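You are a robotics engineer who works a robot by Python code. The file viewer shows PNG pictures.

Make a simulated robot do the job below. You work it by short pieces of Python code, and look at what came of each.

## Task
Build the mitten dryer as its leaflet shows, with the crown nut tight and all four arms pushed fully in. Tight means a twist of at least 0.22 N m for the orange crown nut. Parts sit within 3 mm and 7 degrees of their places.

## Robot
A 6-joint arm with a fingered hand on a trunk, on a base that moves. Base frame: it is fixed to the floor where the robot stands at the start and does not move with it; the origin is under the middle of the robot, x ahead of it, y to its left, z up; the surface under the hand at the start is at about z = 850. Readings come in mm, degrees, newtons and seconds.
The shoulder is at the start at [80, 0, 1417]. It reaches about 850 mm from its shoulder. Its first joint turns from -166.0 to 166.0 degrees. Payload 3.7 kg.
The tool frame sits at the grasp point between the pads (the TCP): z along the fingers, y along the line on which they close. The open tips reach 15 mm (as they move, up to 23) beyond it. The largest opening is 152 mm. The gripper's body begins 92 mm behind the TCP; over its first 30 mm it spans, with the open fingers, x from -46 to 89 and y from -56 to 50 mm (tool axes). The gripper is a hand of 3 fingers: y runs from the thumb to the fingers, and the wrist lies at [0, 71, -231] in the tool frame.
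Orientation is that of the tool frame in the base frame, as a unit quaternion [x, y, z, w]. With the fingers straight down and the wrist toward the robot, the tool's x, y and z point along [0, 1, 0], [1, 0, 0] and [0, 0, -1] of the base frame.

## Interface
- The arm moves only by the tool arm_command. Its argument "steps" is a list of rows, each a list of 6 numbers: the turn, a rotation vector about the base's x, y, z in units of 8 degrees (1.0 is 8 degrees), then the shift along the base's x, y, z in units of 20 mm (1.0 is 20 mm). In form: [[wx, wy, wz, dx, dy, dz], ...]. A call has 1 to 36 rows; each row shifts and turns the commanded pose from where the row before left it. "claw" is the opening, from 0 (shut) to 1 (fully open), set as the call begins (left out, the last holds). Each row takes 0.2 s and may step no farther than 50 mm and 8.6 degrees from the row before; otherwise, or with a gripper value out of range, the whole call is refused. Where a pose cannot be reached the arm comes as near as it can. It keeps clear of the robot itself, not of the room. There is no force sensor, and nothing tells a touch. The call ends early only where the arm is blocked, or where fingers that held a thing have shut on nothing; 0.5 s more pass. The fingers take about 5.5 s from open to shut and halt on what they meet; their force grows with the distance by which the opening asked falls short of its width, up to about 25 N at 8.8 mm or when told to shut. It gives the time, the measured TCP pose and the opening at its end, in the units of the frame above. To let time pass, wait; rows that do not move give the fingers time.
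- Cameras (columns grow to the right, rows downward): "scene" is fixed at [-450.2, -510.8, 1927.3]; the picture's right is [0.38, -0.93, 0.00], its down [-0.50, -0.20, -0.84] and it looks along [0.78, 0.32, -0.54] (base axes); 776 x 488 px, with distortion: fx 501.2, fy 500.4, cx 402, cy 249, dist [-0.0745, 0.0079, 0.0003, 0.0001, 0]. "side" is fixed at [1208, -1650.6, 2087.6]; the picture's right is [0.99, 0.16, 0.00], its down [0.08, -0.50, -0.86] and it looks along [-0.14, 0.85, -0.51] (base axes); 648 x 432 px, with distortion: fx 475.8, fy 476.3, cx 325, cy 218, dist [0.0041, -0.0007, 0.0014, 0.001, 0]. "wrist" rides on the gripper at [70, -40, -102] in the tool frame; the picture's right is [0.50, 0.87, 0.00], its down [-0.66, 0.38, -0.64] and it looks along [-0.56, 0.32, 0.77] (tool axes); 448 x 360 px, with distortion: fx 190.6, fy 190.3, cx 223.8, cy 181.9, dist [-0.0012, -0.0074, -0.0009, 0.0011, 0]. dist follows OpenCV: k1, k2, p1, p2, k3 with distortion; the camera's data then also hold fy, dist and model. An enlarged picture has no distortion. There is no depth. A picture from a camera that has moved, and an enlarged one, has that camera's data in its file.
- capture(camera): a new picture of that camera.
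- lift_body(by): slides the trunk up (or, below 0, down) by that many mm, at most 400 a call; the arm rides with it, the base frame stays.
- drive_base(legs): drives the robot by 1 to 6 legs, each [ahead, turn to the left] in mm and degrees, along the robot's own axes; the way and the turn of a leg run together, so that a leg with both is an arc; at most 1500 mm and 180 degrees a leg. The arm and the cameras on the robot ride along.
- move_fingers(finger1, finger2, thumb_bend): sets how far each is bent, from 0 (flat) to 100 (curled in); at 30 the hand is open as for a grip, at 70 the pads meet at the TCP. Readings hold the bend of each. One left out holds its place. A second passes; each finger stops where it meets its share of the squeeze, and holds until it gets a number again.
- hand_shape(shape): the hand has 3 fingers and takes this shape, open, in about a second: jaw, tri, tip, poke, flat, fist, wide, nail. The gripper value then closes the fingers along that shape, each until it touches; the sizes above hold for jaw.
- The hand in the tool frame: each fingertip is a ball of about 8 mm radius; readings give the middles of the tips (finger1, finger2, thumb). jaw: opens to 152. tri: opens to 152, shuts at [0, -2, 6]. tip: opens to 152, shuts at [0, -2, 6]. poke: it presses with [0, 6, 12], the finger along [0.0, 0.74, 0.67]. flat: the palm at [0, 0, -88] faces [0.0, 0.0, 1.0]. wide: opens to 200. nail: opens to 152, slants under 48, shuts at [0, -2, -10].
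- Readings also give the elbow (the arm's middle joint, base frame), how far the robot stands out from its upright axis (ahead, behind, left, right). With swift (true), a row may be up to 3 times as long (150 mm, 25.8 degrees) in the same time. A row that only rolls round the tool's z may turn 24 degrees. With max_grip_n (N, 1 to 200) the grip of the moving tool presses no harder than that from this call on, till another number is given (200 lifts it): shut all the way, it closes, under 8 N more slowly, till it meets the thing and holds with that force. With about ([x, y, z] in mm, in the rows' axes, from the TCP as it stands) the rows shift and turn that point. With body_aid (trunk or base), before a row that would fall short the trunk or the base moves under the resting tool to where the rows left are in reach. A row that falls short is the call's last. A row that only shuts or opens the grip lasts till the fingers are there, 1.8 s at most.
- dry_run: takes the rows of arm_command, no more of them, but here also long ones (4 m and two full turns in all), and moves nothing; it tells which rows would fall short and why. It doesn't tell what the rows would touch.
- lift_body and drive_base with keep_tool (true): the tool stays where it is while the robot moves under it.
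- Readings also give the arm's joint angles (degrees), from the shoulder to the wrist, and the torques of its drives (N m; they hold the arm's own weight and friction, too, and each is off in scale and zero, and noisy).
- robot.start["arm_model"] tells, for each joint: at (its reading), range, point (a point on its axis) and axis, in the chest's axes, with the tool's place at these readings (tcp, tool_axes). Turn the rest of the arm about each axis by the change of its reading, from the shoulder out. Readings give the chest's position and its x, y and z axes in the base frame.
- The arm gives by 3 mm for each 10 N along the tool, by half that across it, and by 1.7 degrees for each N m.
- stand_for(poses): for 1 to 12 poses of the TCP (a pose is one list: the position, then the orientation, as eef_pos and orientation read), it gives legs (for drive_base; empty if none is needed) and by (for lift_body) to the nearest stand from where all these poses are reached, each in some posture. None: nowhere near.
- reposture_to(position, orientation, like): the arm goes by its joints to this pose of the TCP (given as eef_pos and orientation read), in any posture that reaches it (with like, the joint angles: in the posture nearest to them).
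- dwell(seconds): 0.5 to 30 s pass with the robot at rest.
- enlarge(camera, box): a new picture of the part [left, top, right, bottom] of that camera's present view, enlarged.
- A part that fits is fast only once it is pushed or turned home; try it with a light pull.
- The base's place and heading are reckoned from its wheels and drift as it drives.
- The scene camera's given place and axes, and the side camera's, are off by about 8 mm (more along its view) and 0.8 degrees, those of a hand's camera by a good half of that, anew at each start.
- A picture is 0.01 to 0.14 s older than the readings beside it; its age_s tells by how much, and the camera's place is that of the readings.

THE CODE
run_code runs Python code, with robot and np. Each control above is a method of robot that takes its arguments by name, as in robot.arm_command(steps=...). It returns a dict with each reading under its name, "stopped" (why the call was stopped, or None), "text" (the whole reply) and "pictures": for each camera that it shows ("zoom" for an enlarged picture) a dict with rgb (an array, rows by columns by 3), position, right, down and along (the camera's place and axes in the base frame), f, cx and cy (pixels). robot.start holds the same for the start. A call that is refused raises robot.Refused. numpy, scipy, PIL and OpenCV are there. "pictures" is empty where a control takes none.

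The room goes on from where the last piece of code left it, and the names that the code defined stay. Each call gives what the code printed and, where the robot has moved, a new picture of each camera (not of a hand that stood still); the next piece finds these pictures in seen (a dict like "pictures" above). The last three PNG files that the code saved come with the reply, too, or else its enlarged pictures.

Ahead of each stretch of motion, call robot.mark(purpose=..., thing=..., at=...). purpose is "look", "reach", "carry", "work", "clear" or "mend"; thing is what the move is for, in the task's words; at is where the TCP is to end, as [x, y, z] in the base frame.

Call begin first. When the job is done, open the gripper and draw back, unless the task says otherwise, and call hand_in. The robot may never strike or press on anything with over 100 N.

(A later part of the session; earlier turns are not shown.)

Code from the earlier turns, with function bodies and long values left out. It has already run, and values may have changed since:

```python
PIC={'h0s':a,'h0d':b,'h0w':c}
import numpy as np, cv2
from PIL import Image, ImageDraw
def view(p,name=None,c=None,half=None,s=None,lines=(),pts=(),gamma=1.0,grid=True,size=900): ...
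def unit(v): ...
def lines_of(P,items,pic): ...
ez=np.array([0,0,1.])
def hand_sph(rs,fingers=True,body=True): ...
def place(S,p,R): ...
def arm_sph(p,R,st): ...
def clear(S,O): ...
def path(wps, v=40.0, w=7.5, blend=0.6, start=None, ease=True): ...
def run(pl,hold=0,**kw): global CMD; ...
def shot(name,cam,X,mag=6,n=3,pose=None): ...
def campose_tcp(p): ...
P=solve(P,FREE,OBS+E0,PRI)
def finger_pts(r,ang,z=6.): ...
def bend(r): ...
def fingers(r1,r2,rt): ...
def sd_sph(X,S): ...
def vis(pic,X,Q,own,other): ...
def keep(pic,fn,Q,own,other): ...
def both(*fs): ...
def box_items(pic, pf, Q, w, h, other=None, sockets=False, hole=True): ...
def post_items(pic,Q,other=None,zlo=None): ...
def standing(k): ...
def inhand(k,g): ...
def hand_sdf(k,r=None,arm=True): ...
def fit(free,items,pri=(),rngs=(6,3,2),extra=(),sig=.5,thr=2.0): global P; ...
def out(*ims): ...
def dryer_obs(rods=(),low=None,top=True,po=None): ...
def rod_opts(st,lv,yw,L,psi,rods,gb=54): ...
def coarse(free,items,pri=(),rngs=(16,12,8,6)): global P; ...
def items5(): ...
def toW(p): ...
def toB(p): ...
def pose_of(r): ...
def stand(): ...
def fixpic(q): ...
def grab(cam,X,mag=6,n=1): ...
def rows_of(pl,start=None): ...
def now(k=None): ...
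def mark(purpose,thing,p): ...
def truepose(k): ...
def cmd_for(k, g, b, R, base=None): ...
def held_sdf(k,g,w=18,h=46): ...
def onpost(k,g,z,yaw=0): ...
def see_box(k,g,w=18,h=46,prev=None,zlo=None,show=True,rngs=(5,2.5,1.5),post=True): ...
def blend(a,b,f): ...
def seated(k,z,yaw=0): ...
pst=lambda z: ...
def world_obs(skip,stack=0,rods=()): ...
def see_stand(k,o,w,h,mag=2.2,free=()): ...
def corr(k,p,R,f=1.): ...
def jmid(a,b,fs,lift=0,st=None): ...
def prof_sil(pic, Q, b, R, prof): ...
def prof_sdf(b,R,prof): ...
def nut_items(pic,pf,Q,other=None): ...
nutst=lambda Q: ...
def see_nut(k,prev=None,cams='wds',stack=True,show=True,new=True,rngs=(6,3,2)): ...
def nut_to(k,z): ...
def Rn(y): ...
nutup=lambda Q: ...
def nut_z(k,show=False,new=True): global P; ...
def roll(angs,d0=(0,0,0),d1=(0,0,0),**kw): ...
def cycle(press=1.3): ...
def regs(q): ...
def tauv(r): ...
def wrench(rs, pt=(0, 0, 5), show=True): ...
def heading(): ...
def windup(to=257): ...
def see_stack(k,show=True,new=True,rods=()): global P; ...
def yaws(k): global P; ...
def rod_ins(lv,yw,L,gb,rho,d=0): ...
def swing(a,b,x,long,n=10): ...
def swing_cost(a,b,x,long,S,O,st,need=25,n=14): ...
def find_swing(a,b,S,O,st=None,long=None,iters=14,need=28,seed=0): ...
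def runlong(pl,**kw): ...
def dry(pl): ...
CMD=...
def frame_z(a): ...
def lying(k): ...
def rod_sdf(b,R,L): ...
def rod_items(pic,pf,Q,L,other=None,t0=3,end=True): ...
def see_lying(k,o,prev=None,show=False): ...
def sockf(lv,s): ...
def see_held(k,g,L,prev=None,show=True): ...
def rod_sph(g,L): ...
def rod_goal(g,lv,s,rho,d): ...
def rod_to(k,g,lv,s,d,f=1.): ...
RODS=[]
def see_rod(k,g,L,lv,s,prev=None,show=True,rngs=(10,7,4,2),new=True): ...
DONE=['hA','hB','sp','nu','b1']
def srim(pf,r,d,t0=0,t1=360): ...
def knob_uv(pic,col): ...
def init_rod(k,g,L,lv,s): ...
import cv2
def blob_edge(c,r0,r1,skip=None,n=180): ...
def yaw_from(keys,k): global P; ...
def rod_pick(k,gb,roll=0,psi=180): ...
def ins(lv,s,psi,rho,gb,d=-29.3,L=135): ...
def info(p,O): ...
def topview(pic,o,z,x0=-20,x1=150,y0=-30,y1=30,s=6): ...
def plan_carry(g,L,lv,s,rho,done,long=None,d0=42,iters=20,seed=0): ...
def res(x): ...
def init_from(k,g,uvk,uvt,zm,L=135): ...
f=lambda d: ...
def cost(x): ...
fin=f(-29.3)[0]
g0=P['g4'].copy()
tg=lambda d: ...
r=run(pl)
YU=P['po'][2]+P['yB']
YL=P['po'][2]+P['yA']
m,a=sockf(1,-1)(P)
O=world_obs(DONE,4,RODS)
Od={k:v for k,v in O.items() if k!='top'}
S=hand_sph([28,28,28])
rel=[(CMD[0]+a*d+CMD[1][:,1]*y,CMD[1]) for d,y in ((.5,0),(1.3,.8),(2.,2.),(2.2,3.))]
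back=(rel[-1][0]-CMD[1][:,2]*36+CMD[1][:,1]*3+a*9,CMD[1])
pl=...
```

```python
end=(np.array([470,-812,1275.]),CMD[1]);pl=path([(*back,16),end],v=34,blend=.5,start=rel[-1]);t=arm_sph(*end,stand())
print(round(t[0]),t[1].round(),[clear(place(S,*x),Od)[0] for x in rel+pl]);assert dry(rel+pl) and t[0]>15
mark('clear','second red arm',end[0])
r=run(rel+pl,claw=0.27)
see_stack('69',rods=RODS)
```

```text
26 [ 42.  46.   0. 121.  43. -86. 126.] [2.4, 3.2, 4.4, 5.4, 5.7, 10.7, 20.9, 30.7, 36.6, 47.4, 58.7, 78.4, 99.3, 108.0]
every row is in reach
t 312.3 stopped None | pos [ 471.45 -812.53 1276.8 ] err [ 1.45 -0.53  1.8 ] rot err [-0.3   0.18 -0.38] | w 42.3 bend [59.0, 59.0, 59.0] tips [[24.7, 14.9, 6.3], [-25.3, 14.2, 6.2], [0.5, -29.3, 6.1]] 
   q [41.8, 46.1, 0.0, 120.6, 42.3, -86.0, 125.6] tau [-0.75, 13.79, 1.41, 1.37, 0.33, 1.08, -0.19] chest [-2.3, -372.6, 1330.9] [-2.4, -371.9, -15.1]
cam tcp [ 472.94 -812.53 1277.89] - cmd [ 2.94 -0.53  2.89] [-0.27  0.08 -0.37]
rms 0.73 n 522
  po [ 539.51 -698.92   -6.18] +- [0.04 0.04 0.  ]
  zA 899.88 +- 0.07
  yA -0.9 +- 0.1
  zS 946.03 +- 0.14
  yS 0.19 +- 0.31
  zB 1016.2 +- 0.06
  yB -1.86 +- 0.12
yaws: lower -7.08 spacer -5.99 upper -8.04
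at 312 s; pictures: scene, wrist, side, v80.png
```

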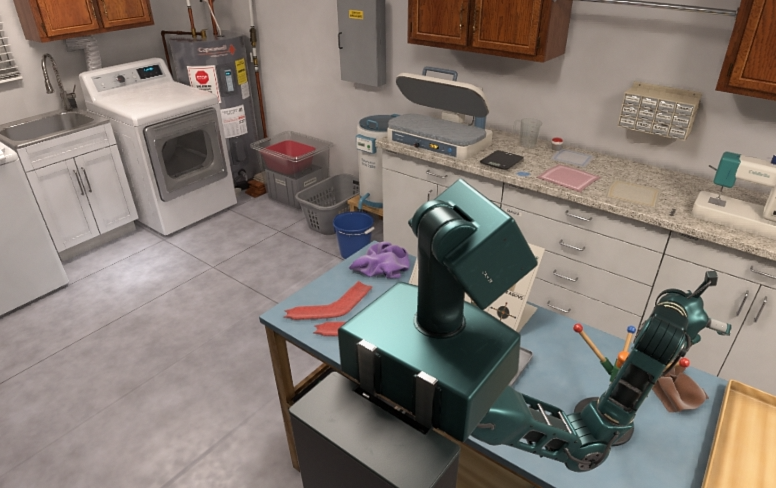

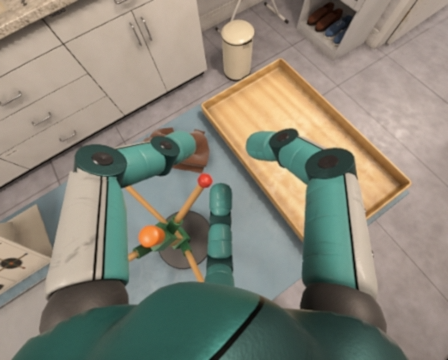

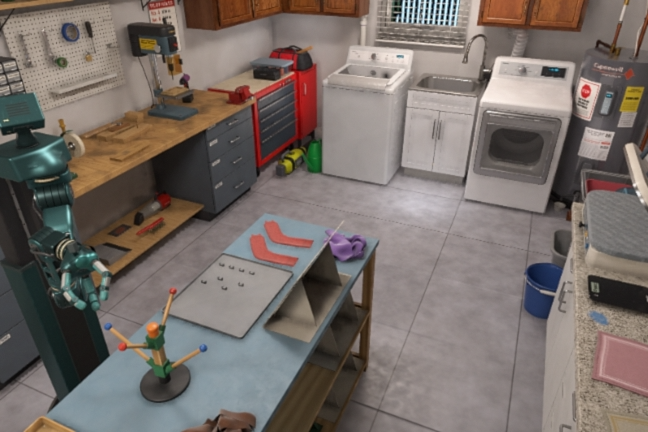

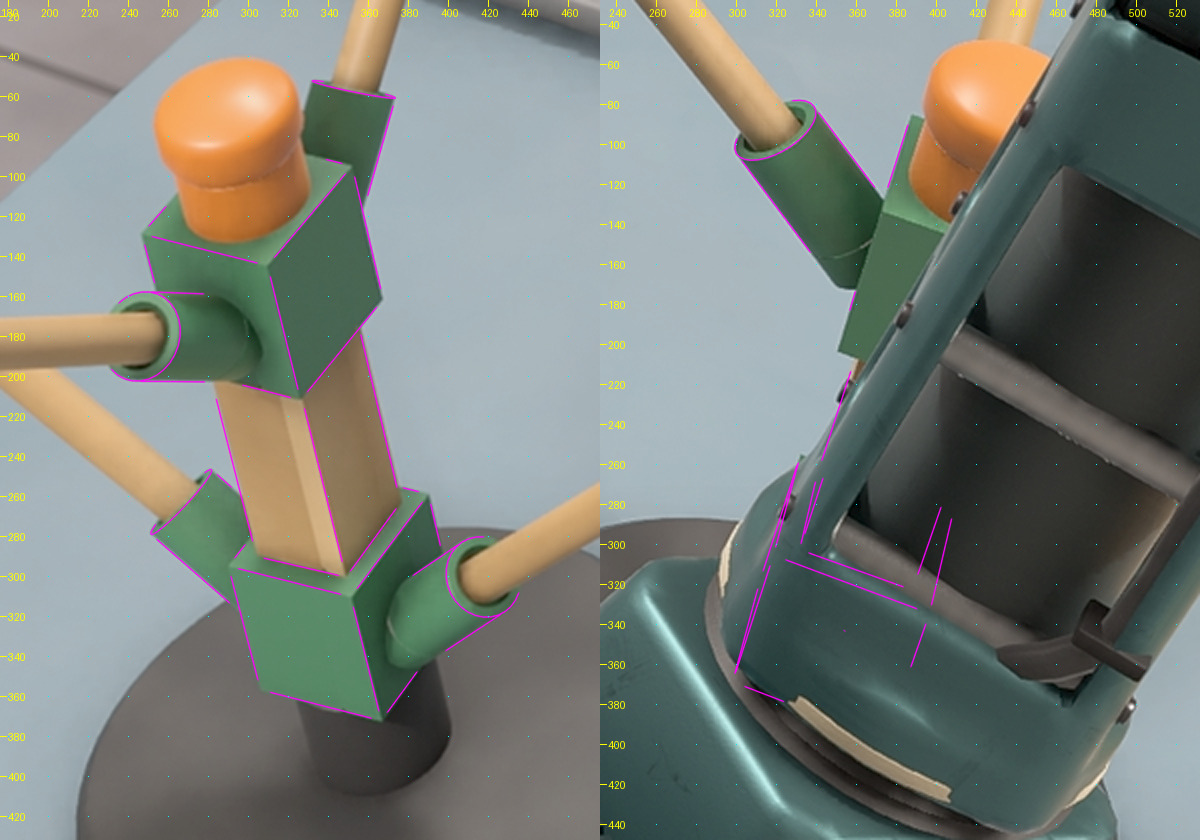

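```python
shot('Fd','side',[*P['po'][:2],1035],4,4);shot('Fs','scene',[*P['po'][:2],1100],5.5,4)
def placed(n,lv,s):
    def pf(Q):
        m,a=sockf(lv,s)(Q);sd=unit(np.cross(ez,a));upv=np.cross(a,sd);d,p,q=Q[n];ax=unit(a+np.radians(p)*sd+np.radians(q)*upv)
        return m-a*14-ax*(d-14),frame_z(ax)
    return pf
II=[]
for n,lv,s,L,cams in (('fb1',0,-1,190,['Fd','S45']),('fb2',0,1,190,['Fd','Fs']),('fr2',1,1,135,['Fd','Fs']),('fr1',1,-1,135,['Fd','Fs'])):
    P[n]=np.array([29.3,0,-1.4]);I=[]
    for c in cams: I+=rod_items(c,placed(n,lv,s),P,L,None,t0=40 if c=='Fd' else L-22,end=False)
    fit([n],I,[],rngs=(8,5,3,2));II+=I
zN0=P['zN'];I=nut_items('D69',lambda Q:(np.array([*Q['po'][:2],Q['zN']]),np.eye(3)),P);fit(['zN'],I,[],rngs=(4,2));print('hub top',P['zB']+46,'nut before',zN0)
out(view(PIC['Fd'],s=1.5,lines=lines_of(P,II,'Fd')),view(PIC['Fs'],s=1.15,lines=lines_of(P,II,'Fs')))
a0=robot.start['pictures']['side']['rgb'].astype(float);a1=robot.capture(camera='side')['pictures']['side']['rgb'].astype(float)
df=np.clip(np.abs(cv2.GaussianBlur(a1-a0,(0,0),.8))*4,0,255).astype(np.uint8)
out(Image.fromarray(a0.astype(np.uint8)),Image.fromarray(df))
```

```text
rms 0.57 n 168
  fb1 [28.86  0.61 -2.2 ] +- [0.15 0.04 0.04]
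rms 0.21 n 265
  fb2 [29.02 -0.18 -1.86] +- [0.14 0.01 0.04]
rms 0.21 n 272
  fr2 [29.17  0.6  -1.93] +- [0.14 0.04 0.03]
rms 0.52 n 238
  fr1 [28.98  0.16 -1.9 ] +- [0.14 0.06 0.04]
rms 0.55 n 97
  zN 1062.24 +- 0.12
hub top 1062.2047084091828 nut before 1062.001084570655
at 312 s; pictures: v81.png, v82.png
```

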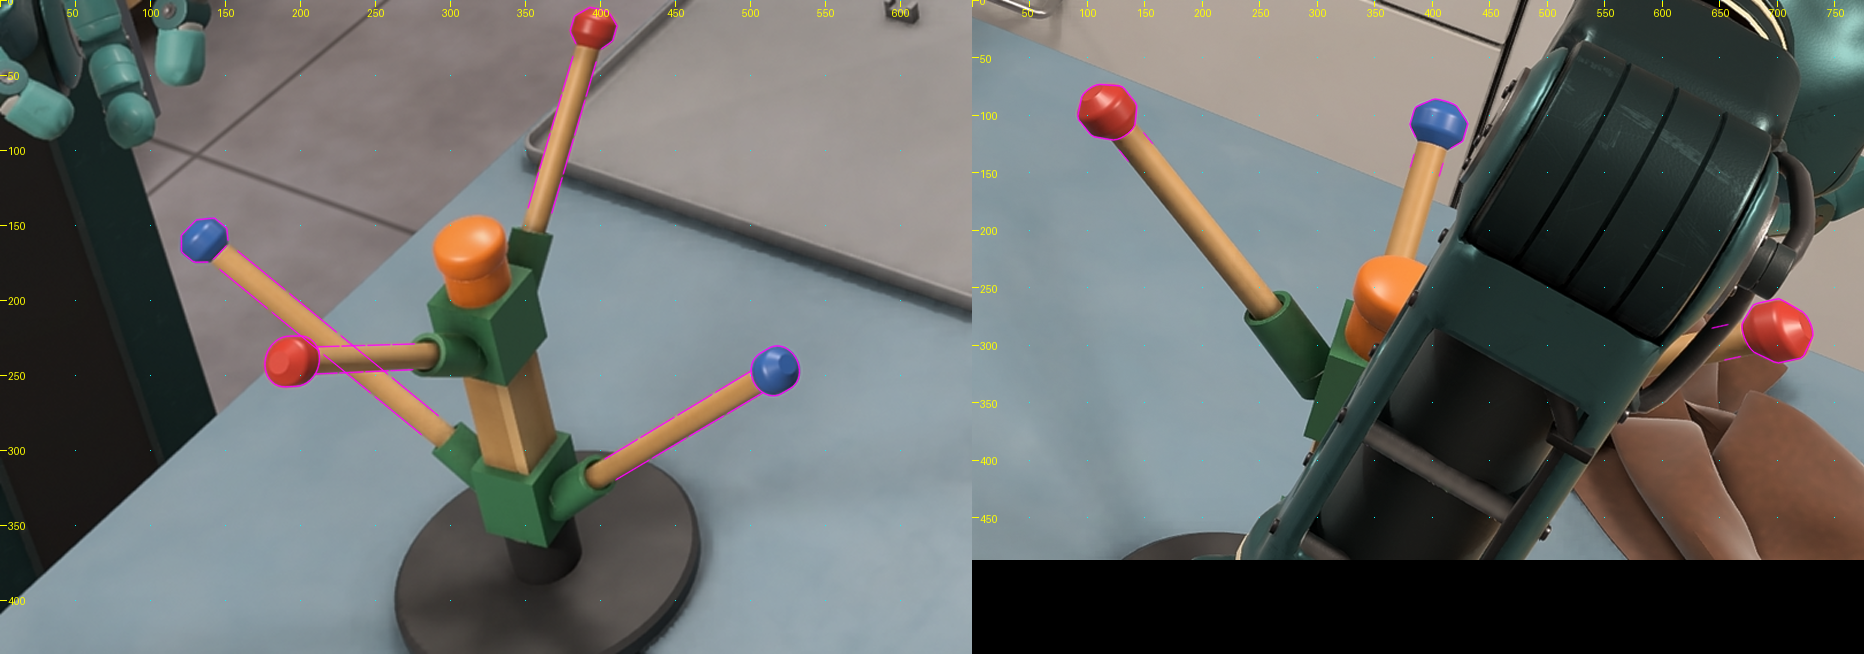

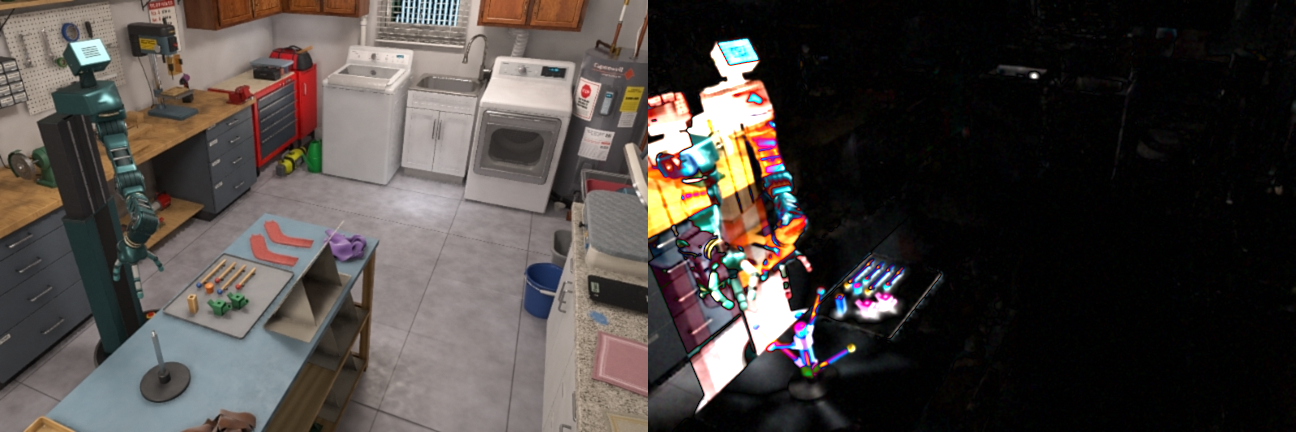

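Request:
hand_in()

```text
Handed in.
```

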